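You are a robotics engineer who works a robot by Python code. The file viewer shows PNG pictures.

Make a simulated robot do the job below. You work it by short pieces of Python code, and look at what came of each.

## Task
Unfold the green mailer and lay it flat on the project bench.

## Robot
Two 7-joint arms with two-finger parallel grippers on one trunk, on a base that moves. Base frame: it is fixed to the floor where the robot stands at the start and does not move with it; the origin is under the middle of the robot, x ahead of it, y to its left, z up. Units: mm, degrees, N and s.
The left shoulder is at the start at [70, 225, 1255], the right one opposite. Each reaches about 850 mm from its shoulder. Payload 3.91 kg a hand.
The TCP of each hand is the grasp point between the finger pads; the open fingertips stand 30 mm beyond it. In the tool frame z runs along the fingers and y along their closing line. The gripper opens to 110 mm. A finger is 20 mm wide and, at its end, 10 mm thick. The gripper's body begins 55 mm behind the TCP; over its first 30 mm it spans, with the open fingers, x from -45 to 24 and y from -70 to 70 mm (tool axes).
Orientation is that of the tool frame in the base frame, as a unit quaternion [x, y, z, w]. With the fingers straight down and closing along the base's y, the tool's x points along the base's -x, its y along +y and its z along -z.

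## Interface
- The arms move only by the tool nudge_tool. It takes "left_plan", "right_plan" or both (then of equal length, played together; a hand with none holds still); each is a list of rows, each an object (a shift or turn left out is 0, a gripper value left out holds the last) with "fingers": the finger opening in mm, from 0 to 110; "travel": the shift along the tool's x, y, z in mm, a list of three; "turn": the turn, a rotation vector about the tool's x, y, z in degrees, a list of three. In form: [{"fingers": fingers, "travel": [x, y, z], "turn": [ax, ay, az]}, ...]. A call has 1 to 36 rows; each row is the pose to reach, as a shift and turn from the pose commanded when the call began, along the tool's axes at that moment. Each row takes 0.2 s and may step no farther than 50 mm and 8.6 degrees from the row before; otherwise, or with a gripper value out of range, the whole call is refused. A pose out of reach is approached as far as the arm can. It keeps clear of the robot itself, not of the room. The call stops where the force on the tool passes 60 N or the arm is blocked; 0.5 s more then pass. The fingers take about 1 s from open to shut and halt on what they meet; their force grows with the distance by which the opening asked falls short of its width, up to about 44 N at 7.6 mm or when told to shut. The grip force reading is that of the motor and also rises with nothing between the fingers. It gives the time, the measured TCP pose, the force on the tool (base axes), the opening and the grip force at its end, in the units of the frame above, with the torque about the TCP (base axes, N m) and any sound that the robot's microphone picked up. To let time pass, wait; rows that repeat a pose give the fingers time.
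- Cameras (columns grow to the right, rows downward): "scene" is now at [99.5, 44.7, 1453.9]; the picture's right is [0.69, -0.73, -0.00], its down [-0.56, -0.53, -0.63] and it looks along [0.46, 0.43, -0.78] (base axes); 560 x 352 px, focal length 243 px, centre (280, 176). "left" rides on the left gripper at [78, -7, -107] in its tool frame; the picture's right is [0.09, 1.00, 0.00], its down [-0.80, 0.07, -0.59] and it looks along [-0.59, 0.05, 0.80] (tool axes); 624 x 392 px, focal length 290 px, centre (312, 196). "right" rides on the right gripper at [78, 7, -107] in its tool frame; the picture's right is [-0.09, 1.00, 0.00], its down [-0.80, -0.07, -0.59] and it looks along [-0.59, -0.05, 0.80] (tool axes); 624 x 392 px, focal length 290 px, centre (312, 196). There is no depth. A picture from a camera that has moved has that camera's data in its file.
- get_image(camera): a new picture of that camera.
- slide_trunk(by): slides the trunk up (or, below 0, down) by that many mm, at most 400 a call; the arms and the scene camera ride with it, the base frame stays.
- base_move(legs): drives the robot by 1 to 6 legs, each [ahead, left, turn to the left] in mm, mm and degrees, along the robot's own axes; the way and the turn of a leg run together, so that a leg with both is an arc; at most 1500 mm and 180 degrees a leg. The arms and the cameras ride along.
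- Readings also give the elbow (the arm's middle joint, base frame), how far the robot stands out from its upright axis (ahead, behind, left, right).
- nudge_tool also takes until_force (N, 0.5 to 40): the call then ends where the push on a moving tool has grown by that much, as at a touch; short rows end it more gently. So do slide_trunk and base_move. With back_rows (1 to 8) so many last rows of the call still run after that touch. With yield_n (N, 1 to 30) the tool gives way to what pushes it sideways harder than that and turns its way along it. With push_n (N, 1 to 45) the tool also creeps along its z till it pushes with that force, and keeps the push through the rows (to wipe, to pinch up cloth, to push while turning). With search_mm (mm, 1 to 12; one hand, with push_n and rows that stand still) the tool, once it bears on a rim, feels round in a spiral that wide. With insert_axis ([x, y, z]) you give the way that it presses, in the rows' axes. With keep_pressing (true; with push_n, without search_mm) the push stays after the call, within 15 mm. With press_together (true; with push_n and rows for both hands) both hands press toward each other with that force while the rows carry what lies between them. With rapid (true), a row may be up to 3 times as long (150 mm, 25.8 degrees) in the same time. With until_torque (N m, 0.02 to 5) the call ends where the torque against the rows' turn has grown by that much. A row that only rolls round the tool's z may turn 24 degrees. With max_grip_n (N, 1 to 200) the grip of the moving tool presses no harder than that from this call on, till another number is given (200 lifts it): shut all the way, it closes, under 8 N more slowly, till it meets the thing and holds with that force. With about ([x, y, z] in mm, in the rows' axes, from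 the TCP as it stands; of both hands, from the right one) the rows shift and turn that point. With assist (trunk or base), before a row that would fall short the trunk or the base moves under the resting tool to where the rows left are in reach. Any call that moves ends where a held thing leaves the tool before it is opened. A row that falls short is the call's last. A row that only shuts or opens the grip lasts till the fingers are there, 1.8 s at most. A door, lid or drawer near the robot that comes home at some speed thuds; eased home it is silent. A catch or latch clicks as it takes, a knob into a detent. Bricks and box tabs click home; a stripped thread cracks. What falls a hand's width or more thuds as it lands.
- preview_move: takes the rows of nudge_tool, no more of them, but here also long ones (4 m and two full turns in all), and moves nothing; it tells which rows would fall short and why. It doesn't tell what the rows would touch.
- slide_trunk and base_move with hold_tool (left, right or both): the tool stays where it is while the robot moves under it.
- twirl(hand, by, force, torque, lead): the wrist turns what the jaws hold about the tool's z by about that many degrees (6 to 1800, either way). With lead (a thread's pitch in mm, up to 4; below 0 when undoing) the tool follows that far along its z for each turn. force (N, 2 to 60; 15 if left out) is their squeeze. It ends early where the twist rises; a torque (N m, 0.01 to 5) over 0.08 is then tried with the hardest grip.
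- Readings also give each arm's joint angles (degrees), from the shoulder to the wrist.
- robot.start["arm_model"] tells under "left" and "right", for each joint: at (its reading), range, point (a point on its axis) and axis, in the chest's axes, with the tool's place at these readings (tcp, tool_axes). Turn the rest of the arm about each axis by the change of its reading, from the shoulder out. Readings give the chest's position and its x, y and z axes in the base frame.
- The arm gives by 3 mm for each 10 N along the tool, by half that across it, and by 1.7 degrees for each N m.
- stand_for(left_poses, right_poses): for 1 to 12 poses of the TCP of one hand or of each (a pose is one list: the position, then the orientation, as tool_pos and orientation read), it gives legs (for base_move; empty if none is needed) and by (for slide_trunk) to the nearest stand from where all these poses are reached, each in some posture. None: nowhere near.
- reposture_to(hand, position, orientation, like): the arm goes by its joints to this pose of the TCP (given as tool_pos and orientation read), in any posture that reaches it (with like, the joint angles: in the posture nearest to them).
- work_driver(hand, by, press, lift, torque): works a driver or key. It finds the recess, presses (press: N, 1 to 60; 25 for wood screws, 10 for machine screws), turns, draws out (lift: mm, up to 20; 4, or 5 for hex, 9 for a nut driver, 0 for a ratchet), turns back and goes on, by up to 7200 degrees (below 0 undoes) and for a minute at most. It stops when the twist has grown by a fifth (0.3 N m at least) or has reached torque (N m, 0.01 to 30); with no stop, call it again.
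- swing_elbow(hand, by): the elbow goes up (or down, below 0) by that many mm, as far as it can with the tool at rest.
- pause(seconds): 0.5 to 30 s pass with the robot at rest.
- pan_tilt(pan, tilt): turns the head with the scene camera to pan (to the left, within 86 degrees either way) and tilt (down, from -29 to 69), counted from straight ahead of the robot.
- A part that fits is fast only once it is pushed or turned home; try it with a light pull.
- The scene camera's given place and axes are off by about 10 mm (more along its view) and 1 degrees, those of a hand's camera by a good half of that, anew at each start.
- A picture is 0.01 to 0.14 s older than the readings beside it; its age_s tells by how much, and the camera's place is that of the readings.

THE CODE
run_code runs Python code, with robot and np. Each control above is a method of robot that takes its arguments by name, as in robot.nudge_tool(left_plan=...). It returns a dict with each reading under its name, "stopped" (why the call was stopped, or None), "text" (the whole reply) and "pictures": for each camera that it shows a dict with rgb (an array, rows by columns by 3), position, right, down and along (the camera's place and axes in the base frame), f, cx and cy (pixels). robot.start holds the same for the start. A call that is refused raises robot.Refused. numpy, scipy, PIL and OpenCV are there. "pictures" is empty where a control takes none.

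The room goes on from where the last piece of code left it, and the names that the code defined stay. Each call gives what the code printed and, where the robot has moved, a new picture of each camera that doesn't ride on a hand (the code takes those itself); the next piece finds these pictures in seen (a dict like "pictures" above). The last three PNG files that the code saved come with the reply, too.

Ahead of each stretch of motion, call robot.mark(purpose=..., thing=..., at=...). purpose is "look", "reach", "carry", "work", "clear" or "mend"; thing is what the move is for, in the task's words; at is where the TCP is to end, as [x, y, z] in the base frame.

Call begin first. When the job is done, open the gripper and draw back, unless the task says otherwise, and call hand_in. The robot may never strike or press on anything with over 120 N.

Request:
begin()

```text
The code runs in /workdir/runs/start0.
clock: 0.0
left_tool_pos: [373.9, 455.7, 1129.0]
left_orientation: [0.001, 1.0, 0.002, 0.0]
left_force: [-0.4, -0.5, -0.3]
left_moment: [-0.02, -0.03, -0.01]
left_opening: 110.1
left_grasp_force: 0.0
left_joint angles: [-2.0, 133.4, -9.5, 108.1, -63.6, 37.7, 114.1]
left_elbow: [98.7, 446.0, 1458.2]
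right_tool_pos: [304.6, 4.9, 1200.7]
right_orientation: [-0.001, 1.0, 0.0, 0.002]
right_force: [-0.4, -0.9, -1.2]
right_moment: [0.01, -0.01, -0.01]
right_opening: 110.4
right_grasp_force: 0.1
right_joint angles: [156.3, 11.8, -111.7, 117.7, -49.0, 54.1, -156.6]
right_elbow: [196.2, -269.0, 1526.6]
trunk travel left (down, up): [-750.0, 190.0]
robot x, y, heading: [2.3, -0.5, 0.1]
stands out: [423.0, 267.0, 526.0, 353.0]
chest position: [-11.3, -12.2, 1258.9]
chest axes: [[1.0, -0.0001, 0.0085], [0.0, 1.0, 0.0094], [-0.0085, -0.0094, 0.9999]]
head pan, tilt: [43.4, 51.6]
at 0 s; pictures: scene
```

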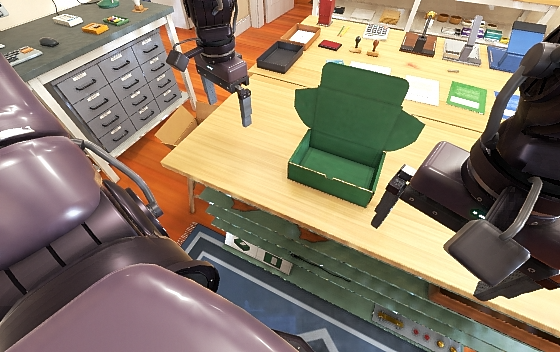

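```python
from PIL import Image
import numpy as np, json
print(robot.start.keys())
print({k:v for k,v in robot.start.items() if k not in ('pictures','text')})
def save(p,name,s=2,crop=None):
    im=Image.fromarray(p['rgb'])
    if crop: im=im.crop(crop)
    im=im.resize((int(im.width*s),int(im.height*s)),Image.LANCZOS); im.save(name)
P={}
for c in ['scene','left','right']:
    r=robot.get_image(camera=c)
    P[c]=r['pictures'][c]
    print({k:v for k,v in P[c].items() if k!='rgb'})
save(P['scene'],'s.png',5,(230,30,470,240))
save(P['left'],'l.png'); save(P['right'],'r.png')
```

```text
dict_keys(['stopped', 'text', 'clock', 'left_tool_pos', 'left_orientation', 'left_force', 'left_moment', 'left_opening', 'left_grasp_force', 'left_joint angles', 'left_elbow', 'right_tool_pos', 'right_orientation', 'right_force', 'right_moment', 'right_opening', 'right_grasp_force', 'right_joint angles', 'right_elbow', 'trunk travel left (down, up)', 'robot x, y, heading', 'stands out', 'chest position', 'chest axes', 'head pan, tilt', 'pictures', 'arm_model'])
{'stopped': None, 'clock': 0.0, 'left_tool_pos': [373.9, 455.7, 1129.0], 'left_orientation': [0.001, 1.0, 0.002, 0.0], 'left_force': [-0.4, -0.5, -0.3], 'left_moment': [-0.02, -0.03, -0.01], 'left_opening': 110.1, 'left_grasp_force': 0.0, 'left_joint angles': [-2.0, 133.4, -9.5, 108.1, -63.6, 37.7, 114.1], 'left_elbow': [98.7, 446.0, 1458.2], 'right_tool_pos': [304.6, 4.9, 1200.7], 'right_orientation': [-0.001, 1.0, 0.0, 0.002], 'right_force': [-0.4, -0.9, -1.2], 'right_moment': [0.01, -0.01, -0.01], 'right_opening': 110.4, 'right_grasp_force': 0.1, 'right_joint angles': [156.3, 11.8, -111.7, 117.7, -49.0, 54.1, -156.6], 'right_elbow': [196.2, -269.0, 1526.6], 'trunk travel left (down, up)': [-750.0, 190.0], 'robot x, y, heading':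 [2.3, -0.5, 0.1], 'stands out': [423.0, 267.0, 526.0, 353.0], 'chest position': [-11.3, -12.2, 1258.9], 'chest axes': [[1.0, -0.0001, 0.0085], [0.0, 1.0, 0.0094], [-0.0085, -0.0094, 0.9999]], 'head pan, tilt': [43.4, 51.6], 'arm_model': {'left': {'at': [-1.97, 133.38, -9.45, 108.11, -63.57, 37.71, 114.11], 'range': [[-66.0, 170.0], [-23.0, 147.0], [-147.0, 147.0], [2.0, 144.0], [-84.0, 84.0], [-115.0, 115.0], [-172.0, 172.0]], 'point': [[80.6, 166.8, -6.5], [80.6, 236.7, -7.1], [83.2, 302.7, 54.0], [109.0, 458.9, 193.4], [378.6, 438.8, 101.1], [396.3, 479.7, 40.8], [395.4, 478.9, -14.1]], 'axis': [[0.0001, -1.0, 0.0094], [0.9991, -0.0003, -0.0428], [-0.0294, -0.7332, -0.6794], [-0.1949, 0.6709, -0.7155], [-0.3327, -0.7315, -0.5952], [-0.913, 0.4079, 0.009], [0.0166, 0.0151, 0.9997]], 'slides': [False, False, False, False, False, False, False], 'tcp': [393.1, 476.9, -149.1], 'tool_axes': [[-0.9999, -0.0006, 0.0167], [-0.0008, 0.9999, -0.0151], [-0.0166, -0.0151, -0.9997]]}, 'right': {'at': [156.27, 11.81, -111.68, 117.69, -49.02, 54.08, -156.59], 'range': [[-66.0, 170.0], [-23.0, 147.0], [-147.0, 147.0], [2.0, 144.0], [-84.0, 84.0], [-115.0, 115.0], [-172.0, 172.0]], 'point': [[80.6, -143.2, -3.6], [80.6, -213.2, -2.9], [116.7, -230.9, 77.6], [209.4, -253.9, 265.7], [271.8, 6.6, 166.6], [326.9, 30.1, 121.4], [326.2, 29.0, 66.5]], 'axis': [[0.0001, -1.0, 0.0094], [0.912, -0.0038, -0.4102], [0.4016, -0.1963, 0.8946], [-0.8165, 0.3657, 0.4468], [0.5484, 0.249, 0.7983], [-0.3991, 0.9168, -0.0119], [-0.013, -0.0186, -0.9997]], 'slides': [False, False, False, False, False, False, False], 'tcp': [324.5, 26.5, -68.5], 'tool_axes': [[-0.9999, -0.0017, 0.0131], [-0.002, 0.9998, -0.0186], [-0.013, -0.0186, -0.9997]]}}}
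{'position': array([  99.5,   44.7, 1453.9]), 'right': array([ 0.6872, -0.7264, -0.001 ]), 'down': array([-0.5637, -0.5324, -0.6316]), 'along': array([ 0.4583,  0.4346, -0.7753]), 'f': 243.4, 'cx': 280.0, 'cy': 176.0, 'age_s': 0.045}
{'position': array([ 297.2,  448.8, 1235.7]), 'right': array([-0.088 ,  0.9962,  0.0031]), 'down': array([0.8   , 0.0688, 0.5961]), 'along': array([ 0.5936,  0.0549, -0.8029]), 'f': 290.3, 'cx': 312.0, 'cy': 196.0, 'age_s': 0.022}
{'position': array([ 225.9,   10.6, 1306.8]), 'right': array([0.0861, 0.9963, 0.0017]), 'down': array([ 0.7997, -0.0701,  0.5963]), 'along': array([ 0.5942, -0.05  , -0.8028]), 'f': 290.3, 'cx': 312.0, 'cy': 196.0, 'age_s': 0.022}
at 0 s; pictures: s.png, l.png, r.png
```

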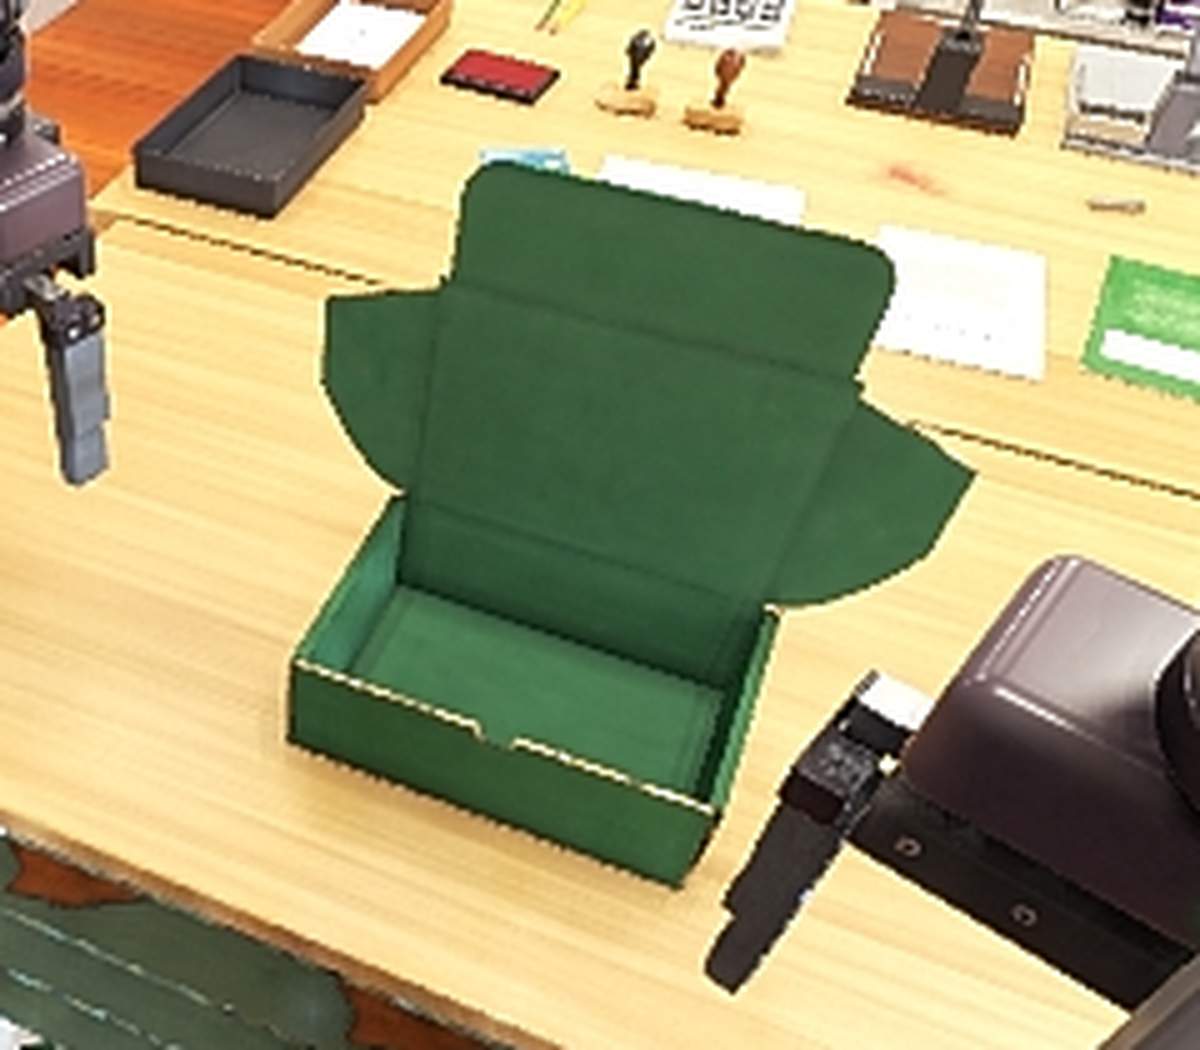

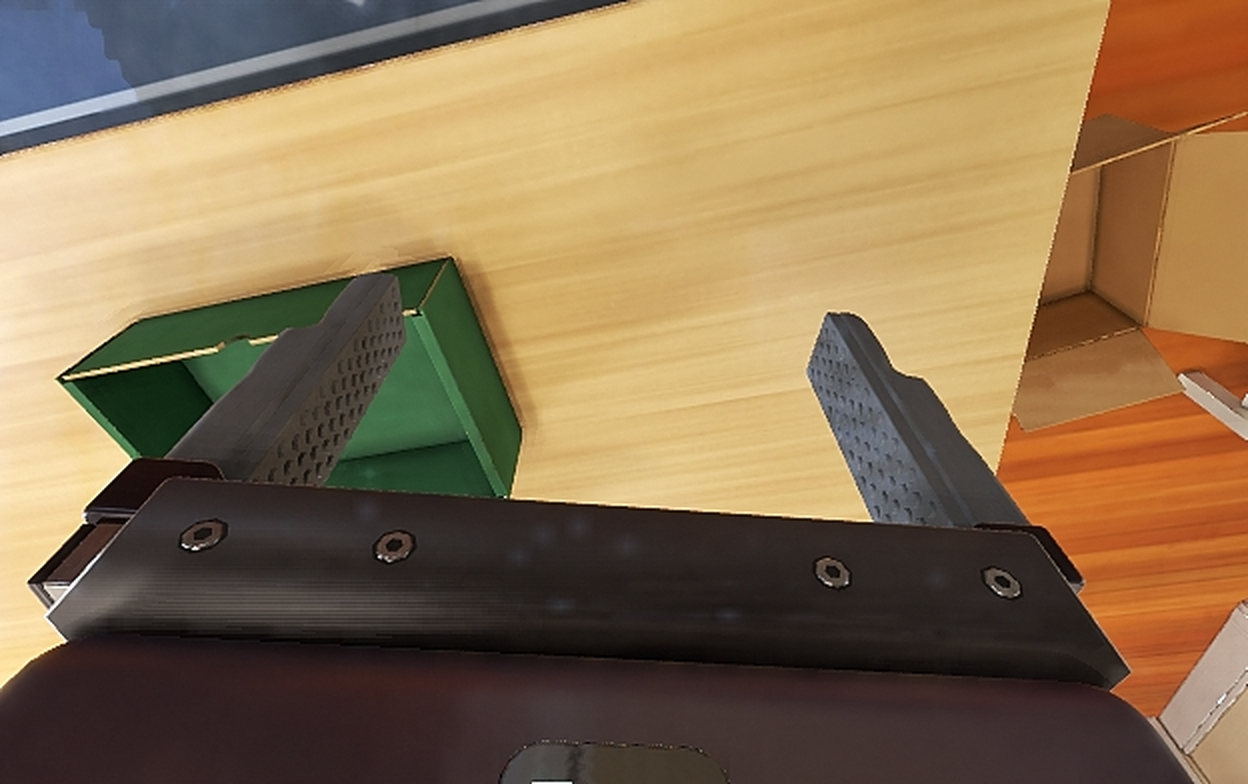

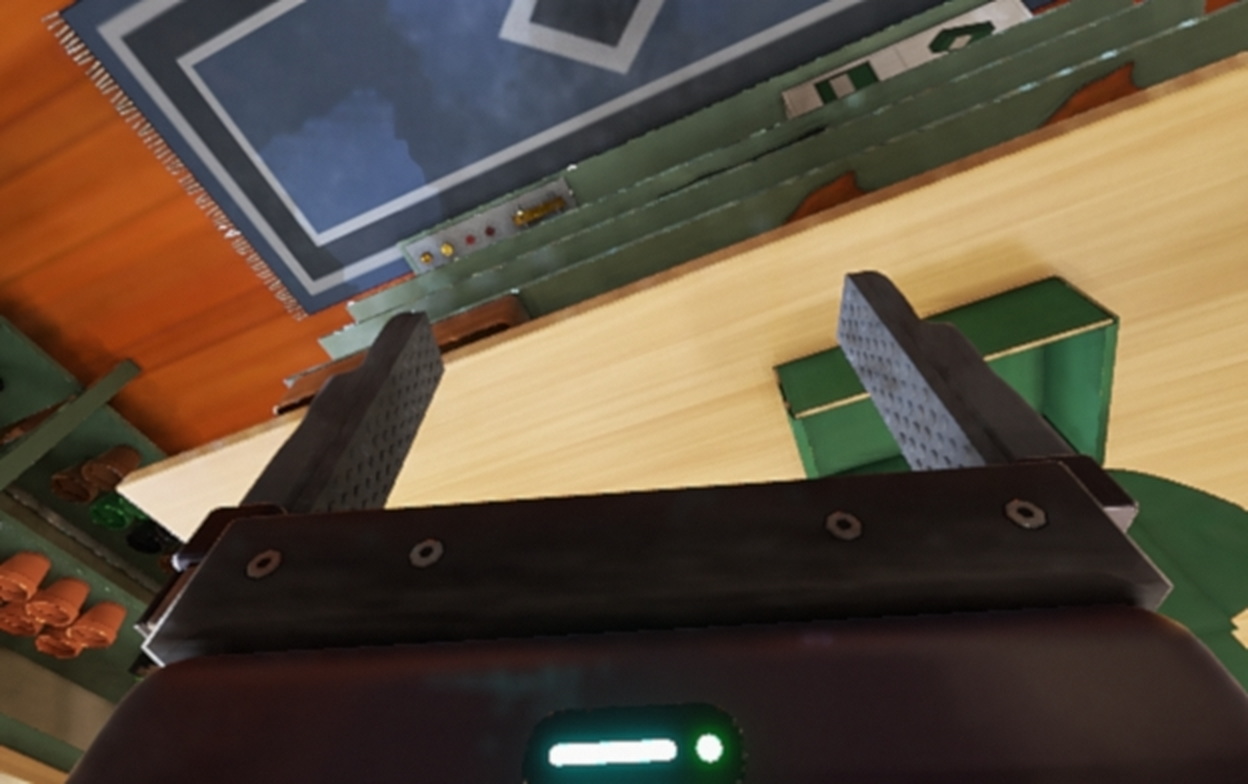

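```python
def ray(p,u,v):
    d=p['along']+p['right']*(u-p['cx'])/p['f']+p['down']*(v-p['cy'])/p['f']
    return np.array(p['position'],float),d/np.linalg.norm(d)
def tri(obs):
    A=np.zeros((3,3));b=np.zeros(3);R=[]
    for p,u,v in obs:
        o,d=ray(p,u,v);M=np.eye(3)-np.outer(d,d);A+=M;b+=M@o;R.append((o,M))
    x=np.linalg.solve(A,b)
    return x,[round(float(np.linalg.norm(M@(x-o))),1) for o,M in R]
def onz(p,u,v,z):
    o,d=ray(p,u,v);return o+d*(z-o[2])/d[2]
def proj(p,X):
    d=np.array(X,float)-p['position'];z=d@p['along']
    return np.array([p['cx']+p['f']*(d@p['right'])/z,p['cy']+p['f']*(d@p['down'])/z])
np.set_printoptions(precision=1,suppress=True)
S,L,R_=P['scene'],P['left'],P['right']
pts={'FBL':[(S,288,178.2),(L,226.5,128.5),(R_,529,138.5)],
'FTL':[(S,289.2,162.2),(L,210,155.5),(R_,558.5,159)],
'FBR':[(S,366.4,207.4),(L,70,160),(R_,387.5,183.5)],
'FTR':[(S,373.6,192.4),(L,29,189),(R_,396.5,207.5)]}
for k,o in pts.items(): print(k,tri(o),tri(o[1:]))
save(L,'l.png',4,(0,100,300,270)); save(R_,'r.png',4,(360,110,624,330)); save(S,'s.png',2.5)
```

```text
FBL (array([463.6, 350.2, 866. ]), [5.3, 3.4, 1.8]) (array([465.8, 349.5, 867.3]), [0.8, 0.8])
FTL (array([463.2, 348.6, 939.7]), [4.1, 4.5, 0.9]) (array([465.1, 347.9, 940.3]), [2.5, 2.5])
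FBR (array([533.3, 120.9, 867.5]), [3.3, 1.4, 2.3]) (array([533.3, 122.6, 869.7]), [0.1, 0.1])
FTR (array([531.3, 120.8, 941.4]), [2.5, 2.2, 1.1]) (array([531.6, 121.7, 942.7]), [1.0, 1.0])
at 0 s; pictures: l.png, r.png, s.png
```

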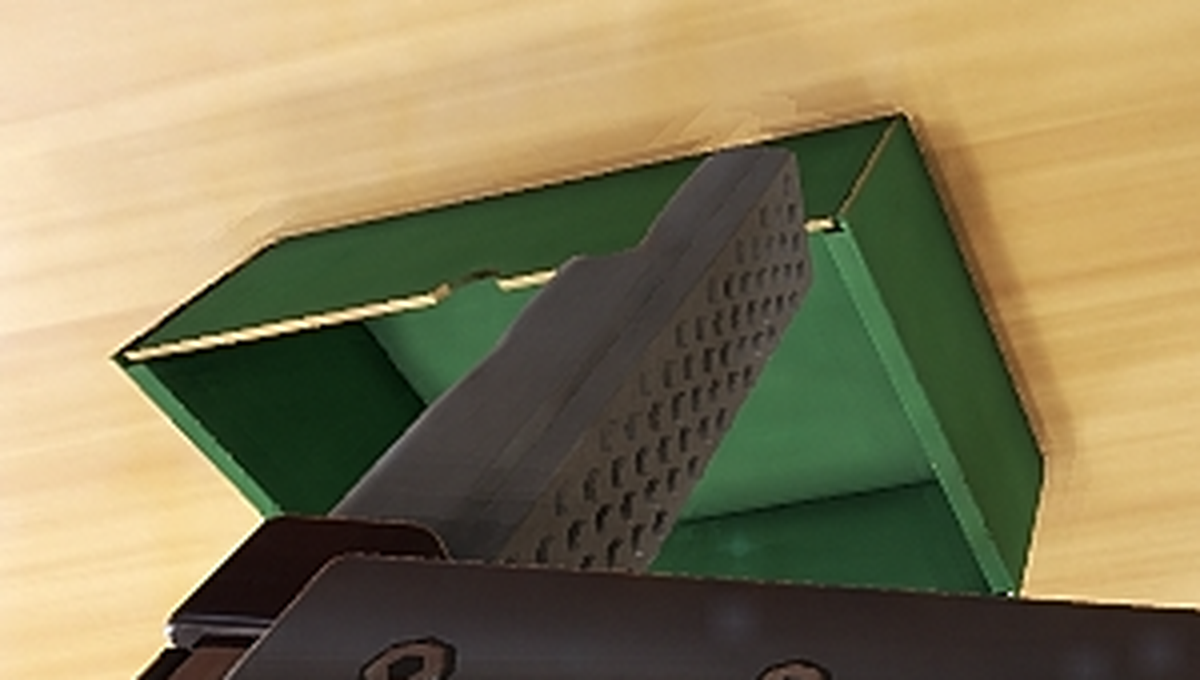

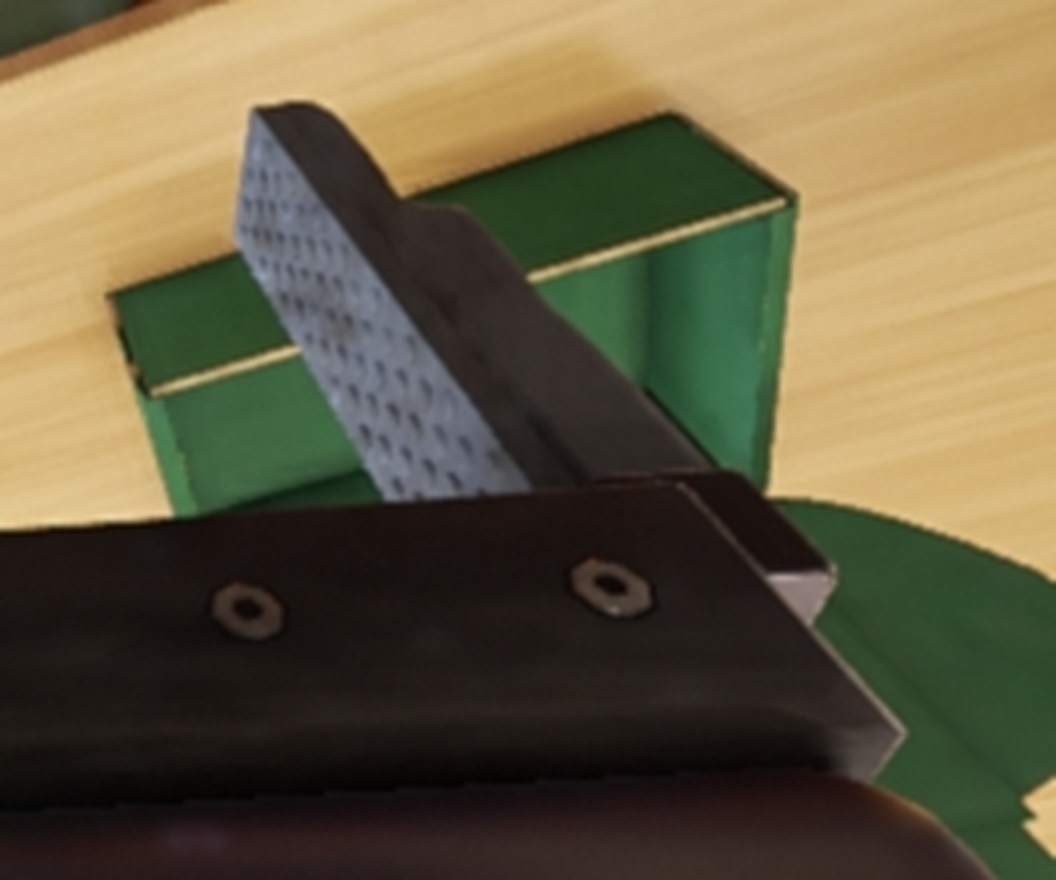

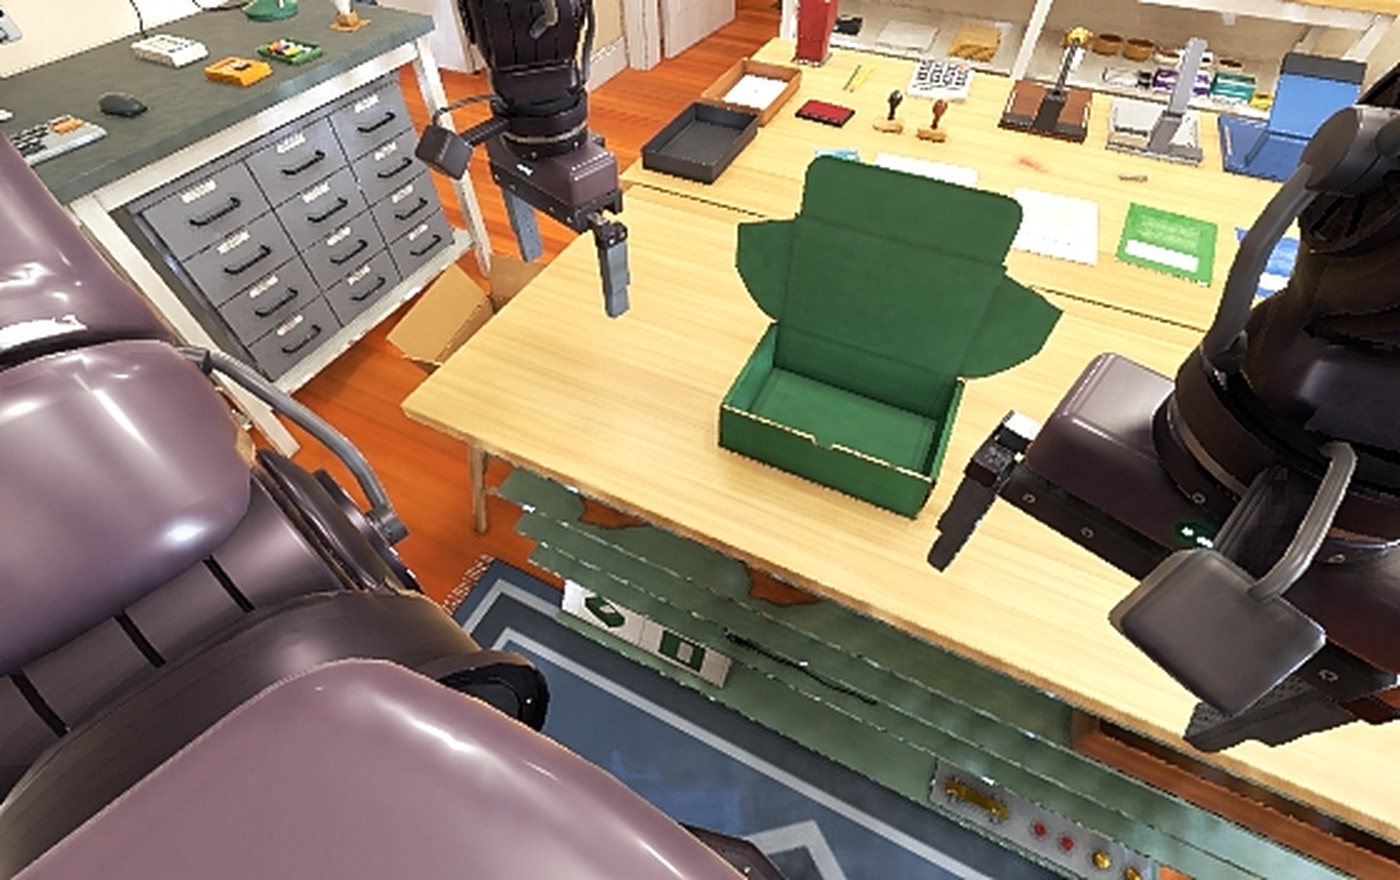

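```python
Z=867
def sc(u,v,z=Z): return onz(S,u/2.5,v/2.5,z)
print('bench corner',sc(403,405),'edge',sc(960,637),sc(1400,838),'seam',sc(625,181),sc(1205,330))
print('L edge',onz(L,0,77,Z),onz(L,312,1.5,Z),onz(L,555,0,Z),onz(L,500,235,Z))
print('R edge',onz(R_,58,243,Z),onz(R_,622,29,Z))
print('BBL',onz(L,261,214,Z), 'BTL',onz(S,310.6,129,941),'BTR',onz(S,385.6,152.4,941), onz(R_,360+768/4,110+497/4,941))
print('items',sc(712,182),sc(643,168),sc(1094,262),sc(1213,287),sc(1118,262),sc(975,172),sc(877,155),sc(820,152))
save(S,'s.png',10,(215,225,300,280)); save(R_,'r.png',8,(380,0,530,70))
```

```text
bench corner [222.9 696.2 867. ] edge [440.4  15.9 867. ] [ 533.7 -325.   867. ] seam [810.6 914.9 867. ] [1101.8  -19.1  867. ]
L edge [423.6  82.4 867. ] [314.9 451.5 867. ] [291. 707. 867.] [626.7 811.6 867. ]
R edge [ 628.8 -569.2  867. ] [312.8 415.9 867. ]
BBL [614.  393.1 867. ] BTL [612.5 394.8 941. ] BTR [681.7 167.5 941. ] [616.  397.5 941. ]
items [921.5 791.7 867. ] [868.6 926.6 867. ] [1159.9  163.8  867. ] [1220.7    2.9  867. ] [1186.7  135.4  867. ] [1299.2  446.7  867. ] [1227.6  622.9  867. ] [1159.4  713.8  867. ]
at 0 s; pictures: s.png, r.png
```

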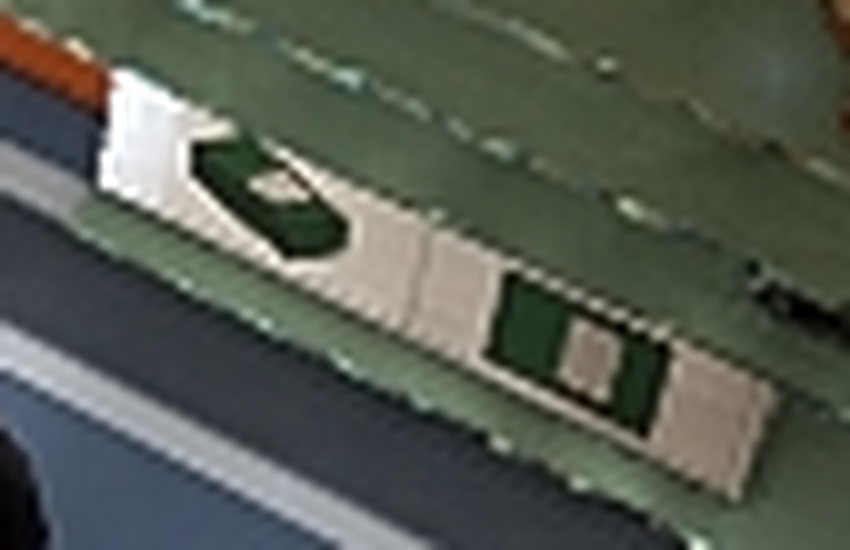

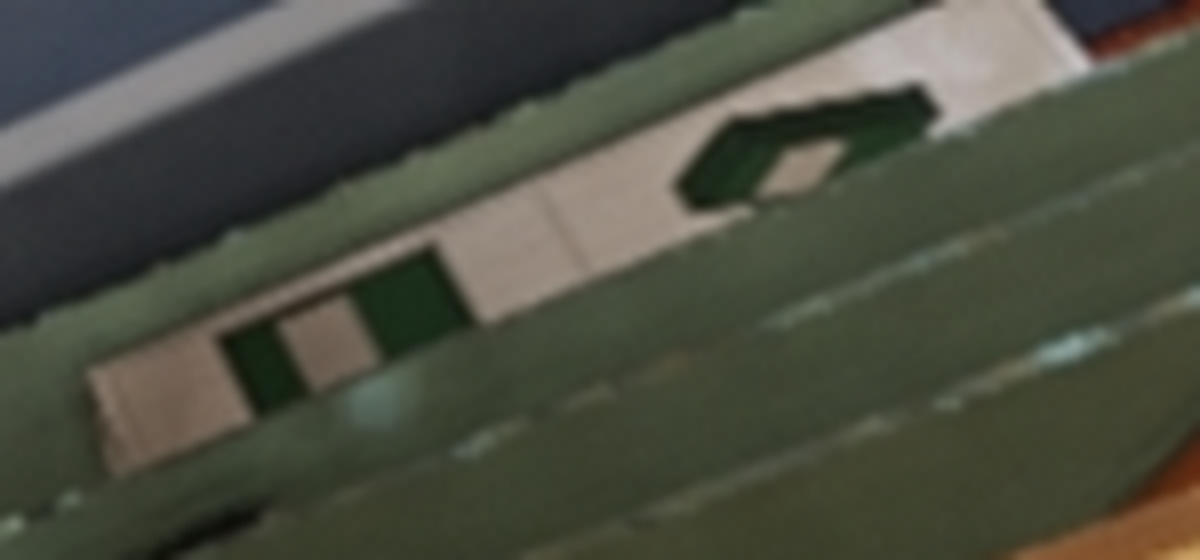

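```python
from scipy.spatial.transform import Rotation as Rot
th=np.radians(16.6)
O=np.array([499,236,867.]); EU=np.array([np.cos(th),np.sin(th),0]); EV=np.array([-np.sin(th),np.cos(th),0]); EZ=np.array([0,0,1.])
MB=np.array([EU,EV,EZ]).T
def toB(X): return MB.T@(np.array(X,float)-O)
def toW(b): return O+MB@np.array(b,float)
def onplane(p,u,v,axis,val):
    o,d=ray(p,u,v);ob=toB(o);db=MB.T@d
    return ob+db*(val-ob[axis])/db[axis]
for a,b in [((487,352),(437,245)),((650,437),(220,338)),((740,500),(88,372))]:
    x,e=tri([(S,215+a[0]/10,225+a[1]/10),(R_,380+b[0]/8,b[1]/8)]);print('card',toB(x),e)
def s5(u,v): return 230+u/5,30+v/5
for n,(u,v),vv in [('lid hinge L',(410,503),115),('lid top L',(445,283),115),('tuck L',(465,190),110),('lid hinge R',(765,603),-115),('lid top R',(860,385),-115),('tuck R',(893,272),-110)]:
    print(n,onplane(S,*s5(u,v),1,vv))
print('robot',toB([2,0,0]))
print('floor corner',onplane(S,*s5(403,583),2,3),onplane(S,*s5(722,685),2,3))
for c in [(465.5,349.5,867),(465,348,941),(533.3,122,868),(531.6,121.5,941),(614,393,867),(616,397.5,941),(681.7,167.5,941)]: print(toB(c))
```

```text
card [  20.   280.3 -954.4] [2.2, 2.2]
card [  18.2  163.2 -945.7] [4.0, 4.0]
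card [  17.2  100.  -977.3] [2.9, 2.9]
lid hinge L [155.9 115.   67.8]
lid top L [167.8 115.  217.2]
tuck L [164.6 110.  273.1]
lid hinge R [ 242.6 -115.     2.8]
lid top R [ 281.6 -115.   151.5]
tuck R [ 356.9 -110.   184.5]
robot [-543.7  -84.2 -867. ]
floor corner [150.2 110.8   3. ] [ 155.4 -106.2    3. ]
[  0.3 118.3   0. ]
[ -0.6 117.   74. ]
[   0.3 -119.     1. ]
[  -1.5 -119.    74. ]
[155.1 117.6   0. ]
[158.3 121.3  74. ]
[ 155.5 -117.8   74. ]
at 0 s; pictures: none, as the robot has not moved
```

```python
ST={}
def upd(r):
    ST.update({k:v for k,v in r.items() if k not in('pictures',)})
    return r
upd(robot.start)
def pose(h):
    return toB(ST[h+'_tool_pos']), Rot.from_matrix(MB.T)*Rot.from_quat(ST[h+'_orientation'])
def rep(r=None):
    if r is not None:
        upd(r)
        t=r['text']
        extra=[l for l in t.split('\n') if not any(l.startswith(k) for k in ('left_','right_','clock','trunk travel','robot x','stands out','chest ','head pan'))]
        print('t',ST['clock'],'stopped:',r['stopped'],'|',' '.join(extra))
    for h in('left','right'):
        p,R=pose(h);M=R.as_matrix()
        print(h,'p',p,'z',np.round(M[:,2],2).tolist(),'y',np.round(M[:,1],2).tolist(),'F',MB.T@np.array(ST[h+'_force']),'open',ST[h+'_opening'],'g',ST[h+'_grasp_force'],'q',np.round(ST[h+'_joint angles']).astype(int).tolist())
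tgt=toW([-445,0,0]); d=tgt[:2]-np.array([2.3,-0.5]); a=np.radians(-8.3)
leg=[float(d[0]*np.cos(a)-d[1]*np.sin(a)),float(d[0]*np.sin(a)+d[1]*np.cos(a)),16.5]
robot.mark(purpose='reach',thing='green mailer',at=toW([-73,456,262]).tolist())
rep(robot.base_move(legs=[leg]))
rep(robot.pan_tilt(pan=0,tilt=50))
print(ST['robot x, y, heading'],toB(ST['robot x, y, heading'][:2]+[0]))
def snap(*cs):
    for c in cs: P[c]=robot.get_image(camera=c)['pictures'][c]
snap('scene','left','right')
save(P['scene'],'s.png',2.5);save(P['left'],'l.png');save(P['right'],'r.png')
```

```text
t 1.9 stopped: None | 
left p [-70.5 461.7 260.6] z [0.0, 0.0, -1.0] y [-0.01, 1.0, 0.0] F [-0.1 -1.1 -0.4] open 110.1 g 0.0 q [2, 134, -10, 112, -64, 37, 116]
right p [-140.4    9.2  333.8] z [0.0, -0.0, -1.0] y [-0.0, 1.0, -0.0] F [0.6 0.  0.1] open 110.4 g 0.1 q [157, 15, -111, 121, -49, 53, -155]
t 3.5 stopped: None | 
left p [-70.2 461.4 260.7] z [0.0, 0.0, -1.0] y [-0.01, 1.0, 0.0] F [0.5 0.4 0.1] open 110.1 g 0.1 q [2, 134, -10, 112, -64, 37, 116]
right p [-140.     8.8  333.8] z [0.0, -0.0, -1.0] y [-0.0, 1.0, -0.0] F [-0.6  0.4  0.4] open 110.4 g 0.1 q [157, 15, -111, 121, -49, 53, -155]
[72.5, 106.1, 16.5] [-445.8   -2.6 -867. ]
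at 3 s; pictures: scene, s.png, l.png, r.png
```

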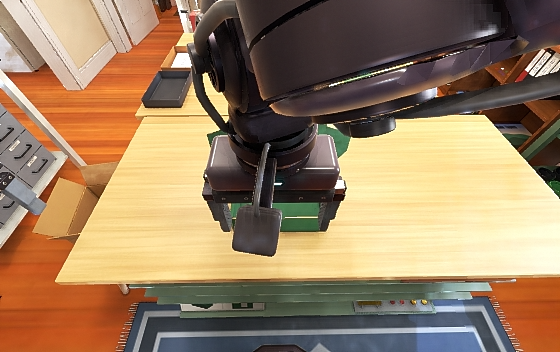

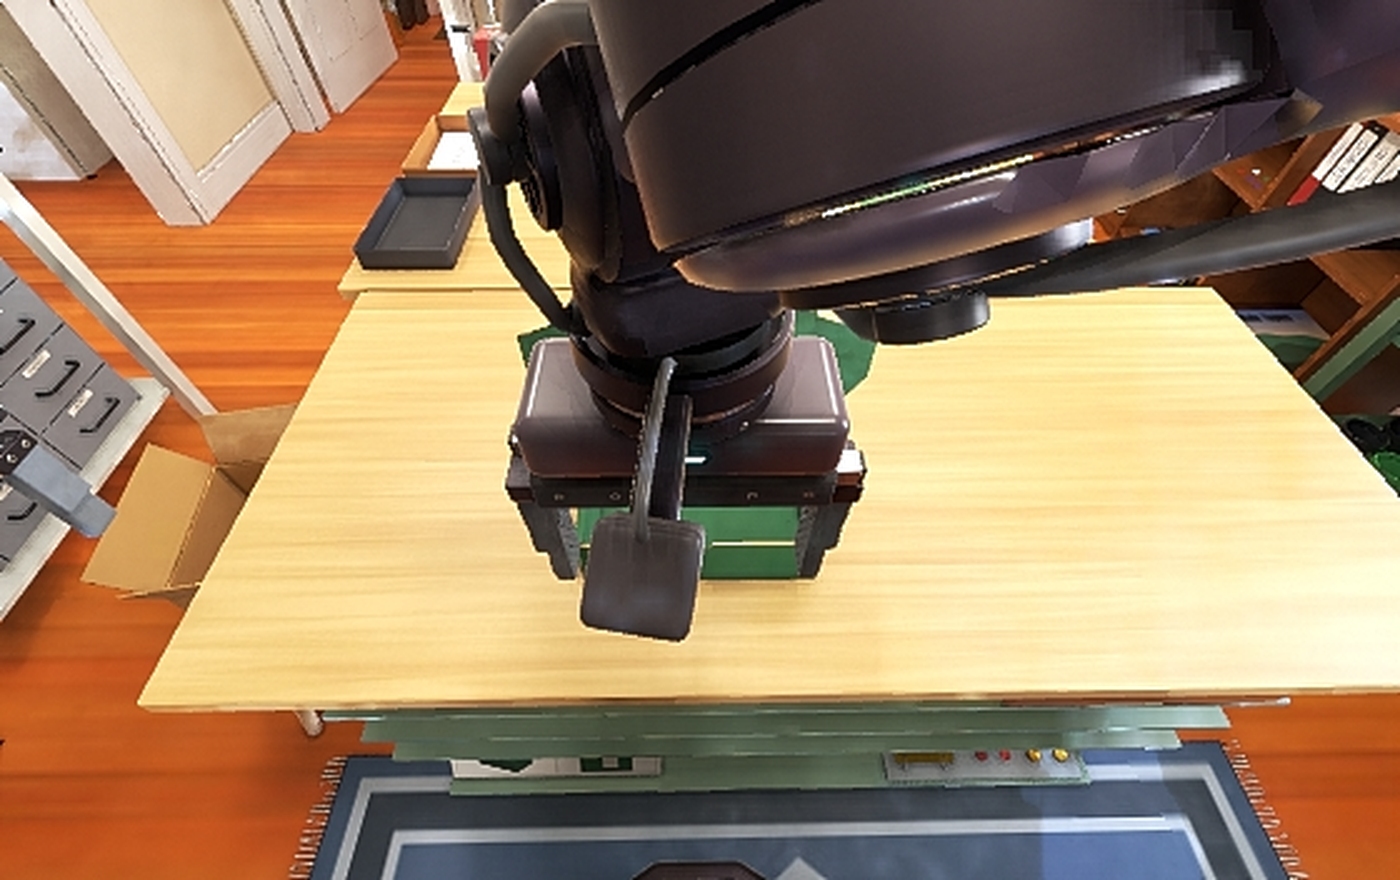

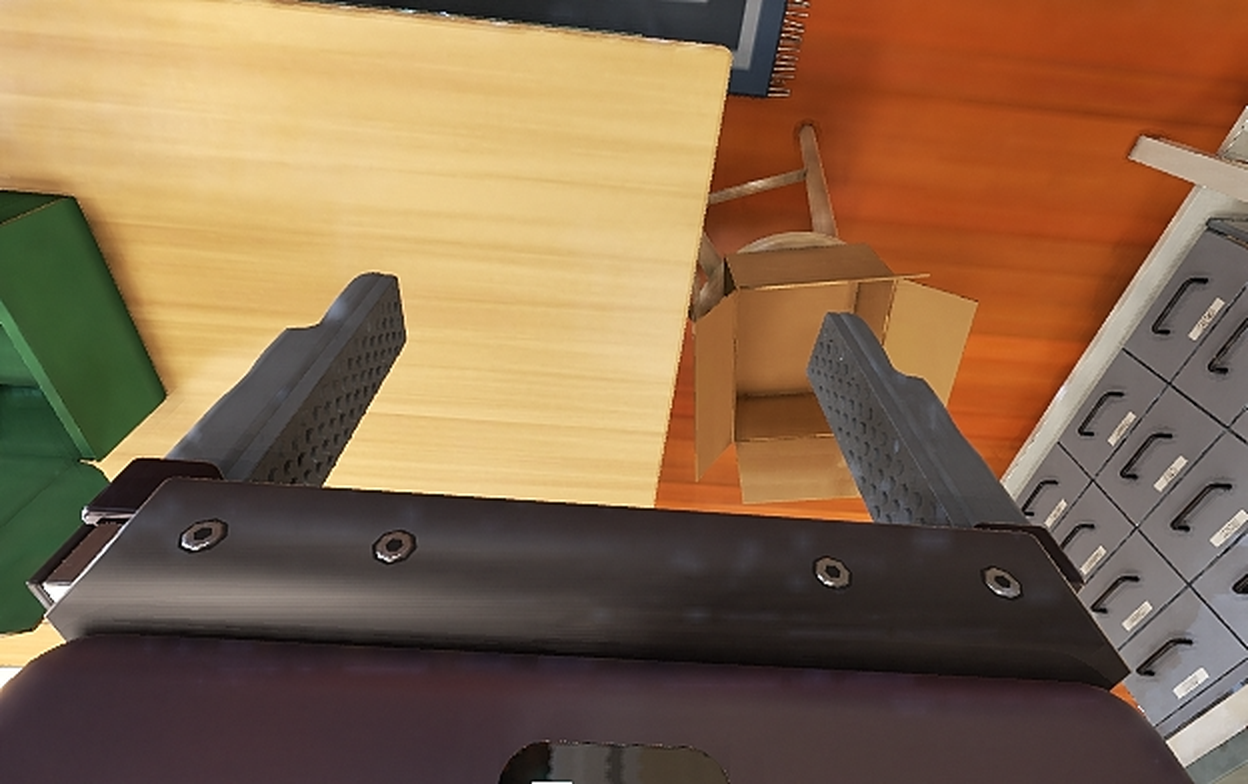

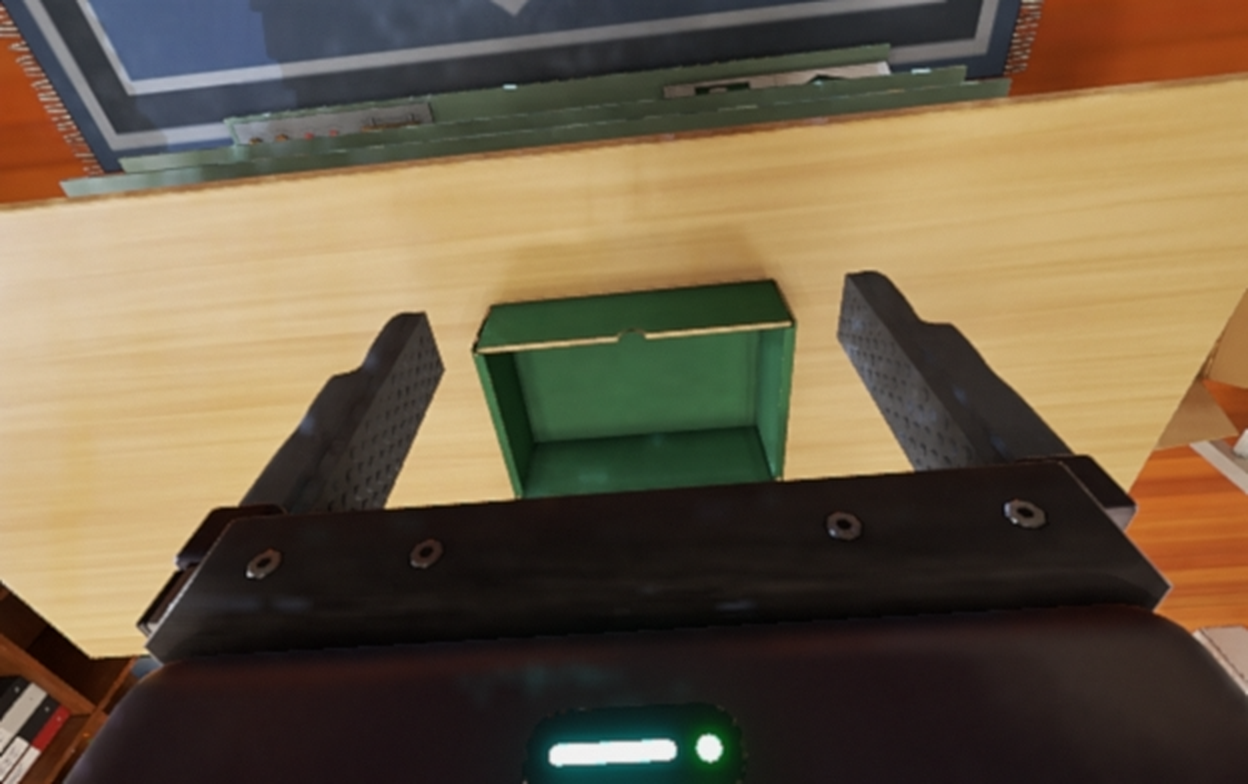

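```python
from scipy.optimize import least_squares
from scipy.spatial.transform import Slerp
AM=robot.start['arm_model']
def fk(h,q):
    m=AM[h];T=np.eye(4);pts=[]
    for i in range(7):
        a=np.array(m['axis'][i]);a=a/np.linalg.norm(a);p=np.array(m['point'][i])
        pts.append(T[:3,:3]@p+T[:3,3])
        R=Rot.from_rotvec(a*np.radians(q[i]-m['at'][i])).as_matrix()
        A=np.eye(4);A[:3,:3]=R;A[:3,3]=p-R@p;T=T@A
    tcp=T[:3,:3]@np.array(m['tcp'])+T[:3,3];Rt=T[:3,:3]@np.array(m['tool_axes']).T
    C=np.array(ST['chest axes']).T;c=np.array(ST['chest position'])
    return toB(c+C@tcp),Rot.from_matrix(MB.T@C@Rt),[toB(c+C@p) for p in pts]
for h in('left','right'):
    p,R,pts=fk(h,ST[h+'_joint angles']);print(p,pose(h)[0],np.degrees((R.inv()*pose(h)[1]).magnitude()),pts[3],pts[4])
def ik(h,p,R,q0,w=0.02):
    lo,hi=np.array(AM[h]['range']).T;q0=np.clip(q0,lo+1,hi-1)
    def f(q):
        pp,RR,_=fk(h,q);return np.r_[pp-p,np.degrees((RR.inv()*R).as_rotvec())*3,(q-q0)*w]
    s=least_squares(f,q0,bounds=(lo,hi));return s.x,np.linalg.norm(s.fun[:6])
RD=Rot.from_quat([0,1,0,0])
def ori(yaw=0,lv=0,lu=0):
    "fingers down, yaw about vertical; then the wrist leans to +v by lv and to +u by lu"
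    return Rot.from_euler('y',lu,degrees=True)*Rot.from_euler('x',-lv,degrees=True)*Rot.from_euler('z',yaw,degrees=True)*RD
def tipto(tip,R,d=30): return np.array(tip,float)-R.apply([0,0,d])
CMD={}
def sample(h,keys,step=40,ang=7.5,start=None):
    p0,R0=start or pose(h);f0=CMD.get(h+'f',ST[h+'_opening'])
    ps=[p0]+[np.array(k[0],float) for k in keys];Rs=[R0]+[k[1] for k in keys];fs=[min(f0,110)]
    for k in keys: fs.append(k[2] if len(k)>2 and k[2] is not None else fs[-1])
    L=[max(np.linalg.norm(ps[i+1]-ps[i])/step,np.degrees((Rs[i].inv()*Rs[i+1]).magnitude())/ang,1e-3) for i in range(len(keys))]
    s=np.r_[0,np.cumsum(L)];sl=Slerp(s,Rot.concatenate(Rs));ps=np.array(ps)
    def at(t):
        t=min(max(t,0),1)*s[-1]
        return np.array([np.interp(t,s,ps[:,j]) for j in range(3)]),sl(t),float(np.interp(t,s,fs))
    return at,s[-1]
def rows_from(h,lst,start=None):
    p0,R0=start or pose(h)
    return [dict(fingers=round(float(np.clip(f,0,110)),1),travel=R0.inv().apply(p-p0).round(2).tolist(),turn=np.degrees((R0.inv()*R).as_rotvec()).round(3).tolist()) for p,R,f in lst]
def plan(left=None,right=None,step=40,ang=7.5,n=None,hold=0,starts={}):
    A={h:sample(h,k,step,ang,starts.get(h)) for h,k in(('left',left),('right',right)) if k}
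    N=n or max(1,int(np.ceil(max(a[1] for a in A.values()))))
    out={}
    for h,(at,_) in A.items():
        lst=[at((i+1)/N) for i in range(N)];lst+=[lst[-1]]*hold
        out[h+'_plan']=rows_from(h,lst,starts.get(h))
    return out
def prev(**k):
    r=robot.preview_move(**plan(**k));print(r['text'][:900])
def go(left=None,right=None,step=40,ang=7.5,n=None,hold=0,starts={},**kw):
    pl=plan(left,right,step,ang,n,hold,starts)
    r=robot.nudge_tool(**pl,**kw)
    for h in('left','right'):
        if h+'_plan' in pl: CMD[h+'f']=pl[h+'_plan'][-1]['fingers']
    rep(r);return r
def mark(purpose,thing,b): robot.mark(purpose=purpose,thing=thing,at=toW(b).round(1).tolist())
for h,p,R in [('right',[70,-114,70],ori()),('right',[70,-114,70],ori(90)),('right',[70,0,33],ori(90,-15)),('right',[70,0,33],ori(-90,-15)),('right',[70,-250,33],ori(0,-30)),('left',[70,0,33],ori(-90,15)),('left',[70,114,70],ori())]:
    q,e=ik(h,np.array(p),R,np.array(ST[h+'_joint angles']));print(h,p,q,round(e,1),'elbow',fk(h,q)[2][3])
prev(right=[([70,-114,150],ori(),40)])
prev(left=[([70,40,150],ori(-90,15),0)])
```

```text
[-62.4 470.6 248.1] [-70.2 461.4 260.7] 0.7021489050050888 [-349.   461.3  587.2] [-79.1 431.6 498.5]
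[-130.2   18.8  325.3] [-140.     8.8  333.8] 0.700842966354956 [-239.  -266.7  658.5] [-183.6   -4.3  560.5]
right [70, -114, 70] [ 123.5    7.4 -147.   100.9  -37.4   19.3 -172. ] 40.6 elbow [-102.8 -236.7  538.9]
right [70, -114, 70] [ 116.6  -23.  -147.   131.8  -75.5  -46.9 -172. ] 207.7 elbow [-111.3  -82.   492.7]
right [70, 0, 33] [ 108.4  -23.  -147.   119.6  -68.4  -59.5 -172. ] 202.6 elbow [-99.2 -82.4 456. ]
right [70, 0, 33] [ 101.6   15.5 -125.8   87.5  -42.1   16.2 -104. ] 0.0 elbow [ -72.5 -274.5  435.2]
right [70, -250, 33] [ 116.5   37.5 -147.   101.3  -32.7   13.4 -172. ] 130.6 elbow [-134.9 -383.2  483.7]
left [70, 0, 33] [-66.  147.   43.9 110.6 -22.6   6.9  77. ] 97.6 elbow [-120.8  392.3  473.2]
left [70, 114, 70] [-66.  147.   50.5 105.2 -48.7  10.  160.6] 46.5 elbow [-120.7  391.   475.1]
right hand would fall short: row 6, 7, 8 (row 6: joint 3, 7 at its end (1 is at the shoulder); short by 16.0 mm and 0.0 degrees; another posture of the arm reaches the last pose; with assist the robot looks for a place from which the rows are in reach)
left hand would fall short: row 12, 13 (row 12: joint 1, 2 at its end (1 is at the shoulder); short by 24.0 mm and 5.0 degrees; another posture of the arm reaches the last pose; with assist the robot looks for a place from which the rows are in reach)
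at 3 s; pictures: scene
```

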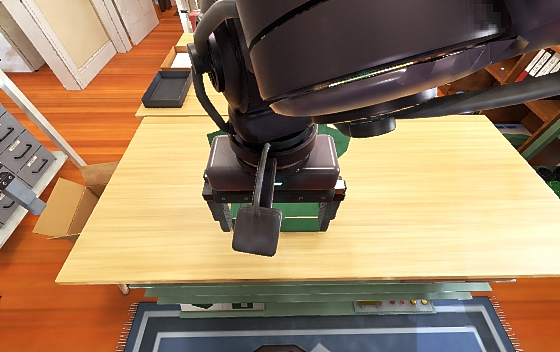

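```python
import time
CORR={}
def fk_raw(h,q):
    m=AM[h];Rr=np.eye(3);t=np.zeros(3);pts=[]
    for i in range(7):
        a=AX[h][i];p=PT[h][i];pts.append(Rr@p+t)
        an=np.radians(q[i]-m['at'][i]);K=KK[h][i]
        R=np.eye(3)+np.sin(an)*K+(1-np.cos(an))*K@K
        t=t+Rr@(p-R@p);Rr=Rr@R
    return Rr@np.array(m['tcp'])+t,Rr@np.array(m['tool_axes']).T,np.array(pts)
AX={h:[np.array(a)/np.linalg.norm(a) for a in AM[h]['axis']] for h in AM};PT={h:np.array(AM[h]['point']) for h in AM}
KK={h:[np.array([[0,-a[2],a[1]],[a[2],0,-a[0]],[-a[1],a[0],0]]) for a in AX[h]] for h in AM}
def calib():
    for h in AM:
        p,R,_=fk_raw(h,ST[h+'_joint angles']);pm,Rm=pose(h);C=Rm.as_matrix()@R.T;CORR[h]=(C,pm-C@p)
calib()
def fk(h,q,off=(0,0,0)):
    p,R,pts=fk_raw(h,q);C,t=CORR[h];t=t+np.array(off);return C@p+t,C@R,pts@C.T+t
def ik(h,p,R,q0,w=0.02,off=(0,0,0),mid=0):
    lo,hi=np.array(AM[h]['range']).T;q0=np.clip(q0,lo+1,hi-1);M=R.as_matrix()
    def f(q):
        pp,RR,_=fk(h,q,off);return np.r_[pp-p,(RR-M).ravel()*120,(q-q0)*w,mid*((2*q-lo-hi)/(hi-lo))**3]
    s=least_squares(f,q0,bounds=(lo,hi),max_nfev=80);return s.x,np.linalg.norm(s.fun[:12])
def marg(h,q):
    lo,hi=np.array(AM[h]['range']).T;return np.minimum(q-lo,hi-q).min()
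rng=np.random.default_rng(0)
def sols(h,p,R,n=25,off=(0,0,0)):
    lo,hi=np.array(AM[h]['range']).T;out=[]
    for i in range(n):
        q,e=ik(h,np.array(p),R,lo+(hi-lo)*rng.random(7),0.0,off,mid=2)
        if e<1.5 and all(np.abs(q-o).max()>12 for o in out): out.append(q)
    for q in sorted(out,key=lambda q:-marg(h,q)): print('  ',np.round(q).astype(int),'m',round(marg(h,q)),'elbow',fk(h,q,off)[2][3])
    return out
for h,p,R,nm in [('right',[70,-114,60],ori(),'0'),('right',[70,0,33],ori(90,-15),'90'),('left',[70,114,60],ori(),'0'),('left',[70,0,33],ori(-90,15),'-90')]:
    print(h,p,nm);sols(h,p,R)
```

```text
right [70, -114, 60] 0
   [  98   24 -114   86  -69    8  152] m 15 elbow [ -94.  -328.2  422.6]
   [  21    0  -20   94   18 -115    2] m 0 elbow [-247.8 -216.4  121.9]
right [70, 0, 33] 90
   [  88   18 -107   80  -59    8   63] m 25 elbow [ -82.8 -295.   376.6]
left [70, 114, 60] 0
   [  98   23 -115   86  -69    8  153] m 15 elbow [-91.6 330.3 421.8]
   [  21    0  -21   94   16 -115    5] m 0 elbow [-247.2  218.4  120.5]
left [70, 0, 33] -90
   [  88   17 -107   79  -59    8   64] m 25 elbow [-80.8 296.8 375.5]
   [  20  -15  -21   84   34 -105  -98] m 8 elbow [-255.4  145.3  129.4]
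at 3 s; pictures: none, as the robot has not moved
```

```python
def jpath(h,q1,n=10):
    q0=np.array(ST[h+'_joint angles'])
    for t in np.linspace(0,1,n+1):
        p,R,pts=fk(h,q0+(q1-q0)*t);cam=p+R@np.array([95,0,-107]);print('  ',p,'z',np.round(R[:,2],2),'cam',cam,'wrist',pts[4],'elb',pts[3])
pR=np.array([40,-125,165]);qR,e=ik('right',pR,ori(),np.array([98,24,-114,86,-69,8,152]),0.0,mid=2);print(qR,e);jpath('right',qR)
RL=ori(-90,18);pL=tipto([60,60,150],RL);qL,e=ik('left',pL,RL,np.array([88,17,-107,79,-59,8,64]),0.0,mid=2);print(qL,e);jpath('left',qL)
```

```text
[ 117.4   28.5 -119.7  100.7  -69.8   20.4  159.7] 0.031768252149821145
   [-140.     8.8  333.8] z [ 0. -0. -1.] cam [-235.2    8.5  440.6] wrist [-195.2  -16.4  568.4] elb [-251.8 -279.7  663.5]
   [-117.3    9.1  329. ] z [ 0.   0.1 -1. ] cam [-195.1   59.2  438.1] wrist [-172.   -22.   565.7] elb [-233.9 -286.8  652.9]
   [-94.1   6.3 321.6] z [ 0.   0.1 -1. ] cam [-125.5   87.3  435.3] wrist [-148.4  -28.5  560.5] elb [-216.9 -293.8  641. ]
   [-71.1   0.4 311.5] z [ 0.   0.1 -1. ] cam [-44.4  79.2 427.9] wrist [-124.7  -36.1  552.7] elb [-201.  -300.8  627.9]
   [-48.6  -8.6 298.5] z [ 0.   0.1 -1. ] cam [ 25.5  34.5 413.1] wrist [-101.3  -44.6  542.3] elb [-186.3 -307.8  613.6]
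   [-27.4 -20.8 282.6] z [ 0.   0.1 -1. ] cam [ 64.9 -33.9 391.1] wrist [-78.5 -54.2 529.1] elb [-172.9 -314.7  598.3]
   [ -8.  -36.  263.7] z [ 0.   0.1 -1. ] cam [  65.9 -104.4  365.4] wrist [-56.6 -64.7 513.3] elb [-160.8 -321.6  582. ]
   [  9.  -54.3 242.2] z [ 0.   0.1 -1. ] cam [  35.1 -155.4  340. ] wrist [-35.9 -76.2 494.8] elb [-150.1 -328.4  565. ]
   [ 23.  -75.3 218.3] z [ 0.   0.1 -1. ] cam [  -9.5 -173.5  317.1] wrist [-16.8 -88.6 473.9] elb [-140.8 -335.1  547.3]
   [ 33.4 -99.  192.4] z [ 0.  0. -1.] cam [ -45.3 -159.   295.6] wrist [   0.4 -101.8  450.7] elb [-133.1 -341.8  529.1]
   [  40. -125.  165.] z [ 0.  0. -1.] cam [ -55. -125.  272.] wrist [  15.5 -116.   425.3] elb [-127.  -348.5  510.4]
[ 110.9   32.  -111.5   97.4  -60.4   23.3   69.5] 0.02090415867132399
   [-70.2 461.4 260.7] z [ 0.  0. -1.] cam [-165.2  460.9  367.7] wrist [-89.4 420.7 510.7] elb [-360.3  449.4  596.7]
   [-75.5 471.  235.5] z [ 0.1 -0.2 -1. ] cam [-179.6  484.6  332.7] wrist [-112.3  470.3  487.5] elb [-390.4  483.5  551.5]
   [-68.4 456.9 202.9] z [ 0.2 -0.3 -0.9] cam [-178.9  488.1  288.2] wrist [-120.5  497.8  449.7] elb [-401.7  508.5  498.7]
   [-49.3 420.5 172.6] z [ 0.2 -0.5 -0.9] cam [-162.1  472.   244. ] wrist [-110.4  501.4  408. ] elb [-392.7  523.8  446. ]
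   [-23.  366.2 152. ] z [ 0.2 -0.6 -0.8] cam [-132.3  439.4  208.2] wrist [-84.5 481.9 373. ] elb [-365.   528.9  400.8]
   [  3.5 300.5 143.7] z [ 0.1 -0.7 -0.7] cam [-95.5 394.8 185.9] wrist [-49.5 442.3 352.1] elb [-322.7  523.9  369.4]
   [ 24.  231.3 145.9] z [ 0.1 -0.7 -0.7] cam [-57.7 344.3 178. ] wrist [-13.8 387.5 348. ] elb [-272.1  509.2  356.3]
   [ 36.3 167.1 153.7] z [-0.  -0.7 -0.7] cam [-23.  294.  182.7] wrist [ 14.8 323.5 358.9] elb [-220.3  485.7  363. ]
   [ 42.3 115.3 162.3] z [-0.1 -0.6 -0.8] cam [  7.1 249.6 197. ] wrist [ 31.8 256.9 379.5] elb [-174.6  454.2  388.4]
   [ 47.9  81.7 169.6] z [-0.1 -0.5 -0.9] cam [ 34.1 215.1 219.5] wrist [ 36.6 193.8 404. ] elb [-141.   416.2  429.2]
   [ 60.   69.3 178.5] z [ 0.  -0.3 -0.9] cam [ 60.  192.7 250.9] wrist [ 32.2 139.4 427.9] elb [-124.   372.9  479.8]
at 3 s; pictures: none, as the robot has not moved
```

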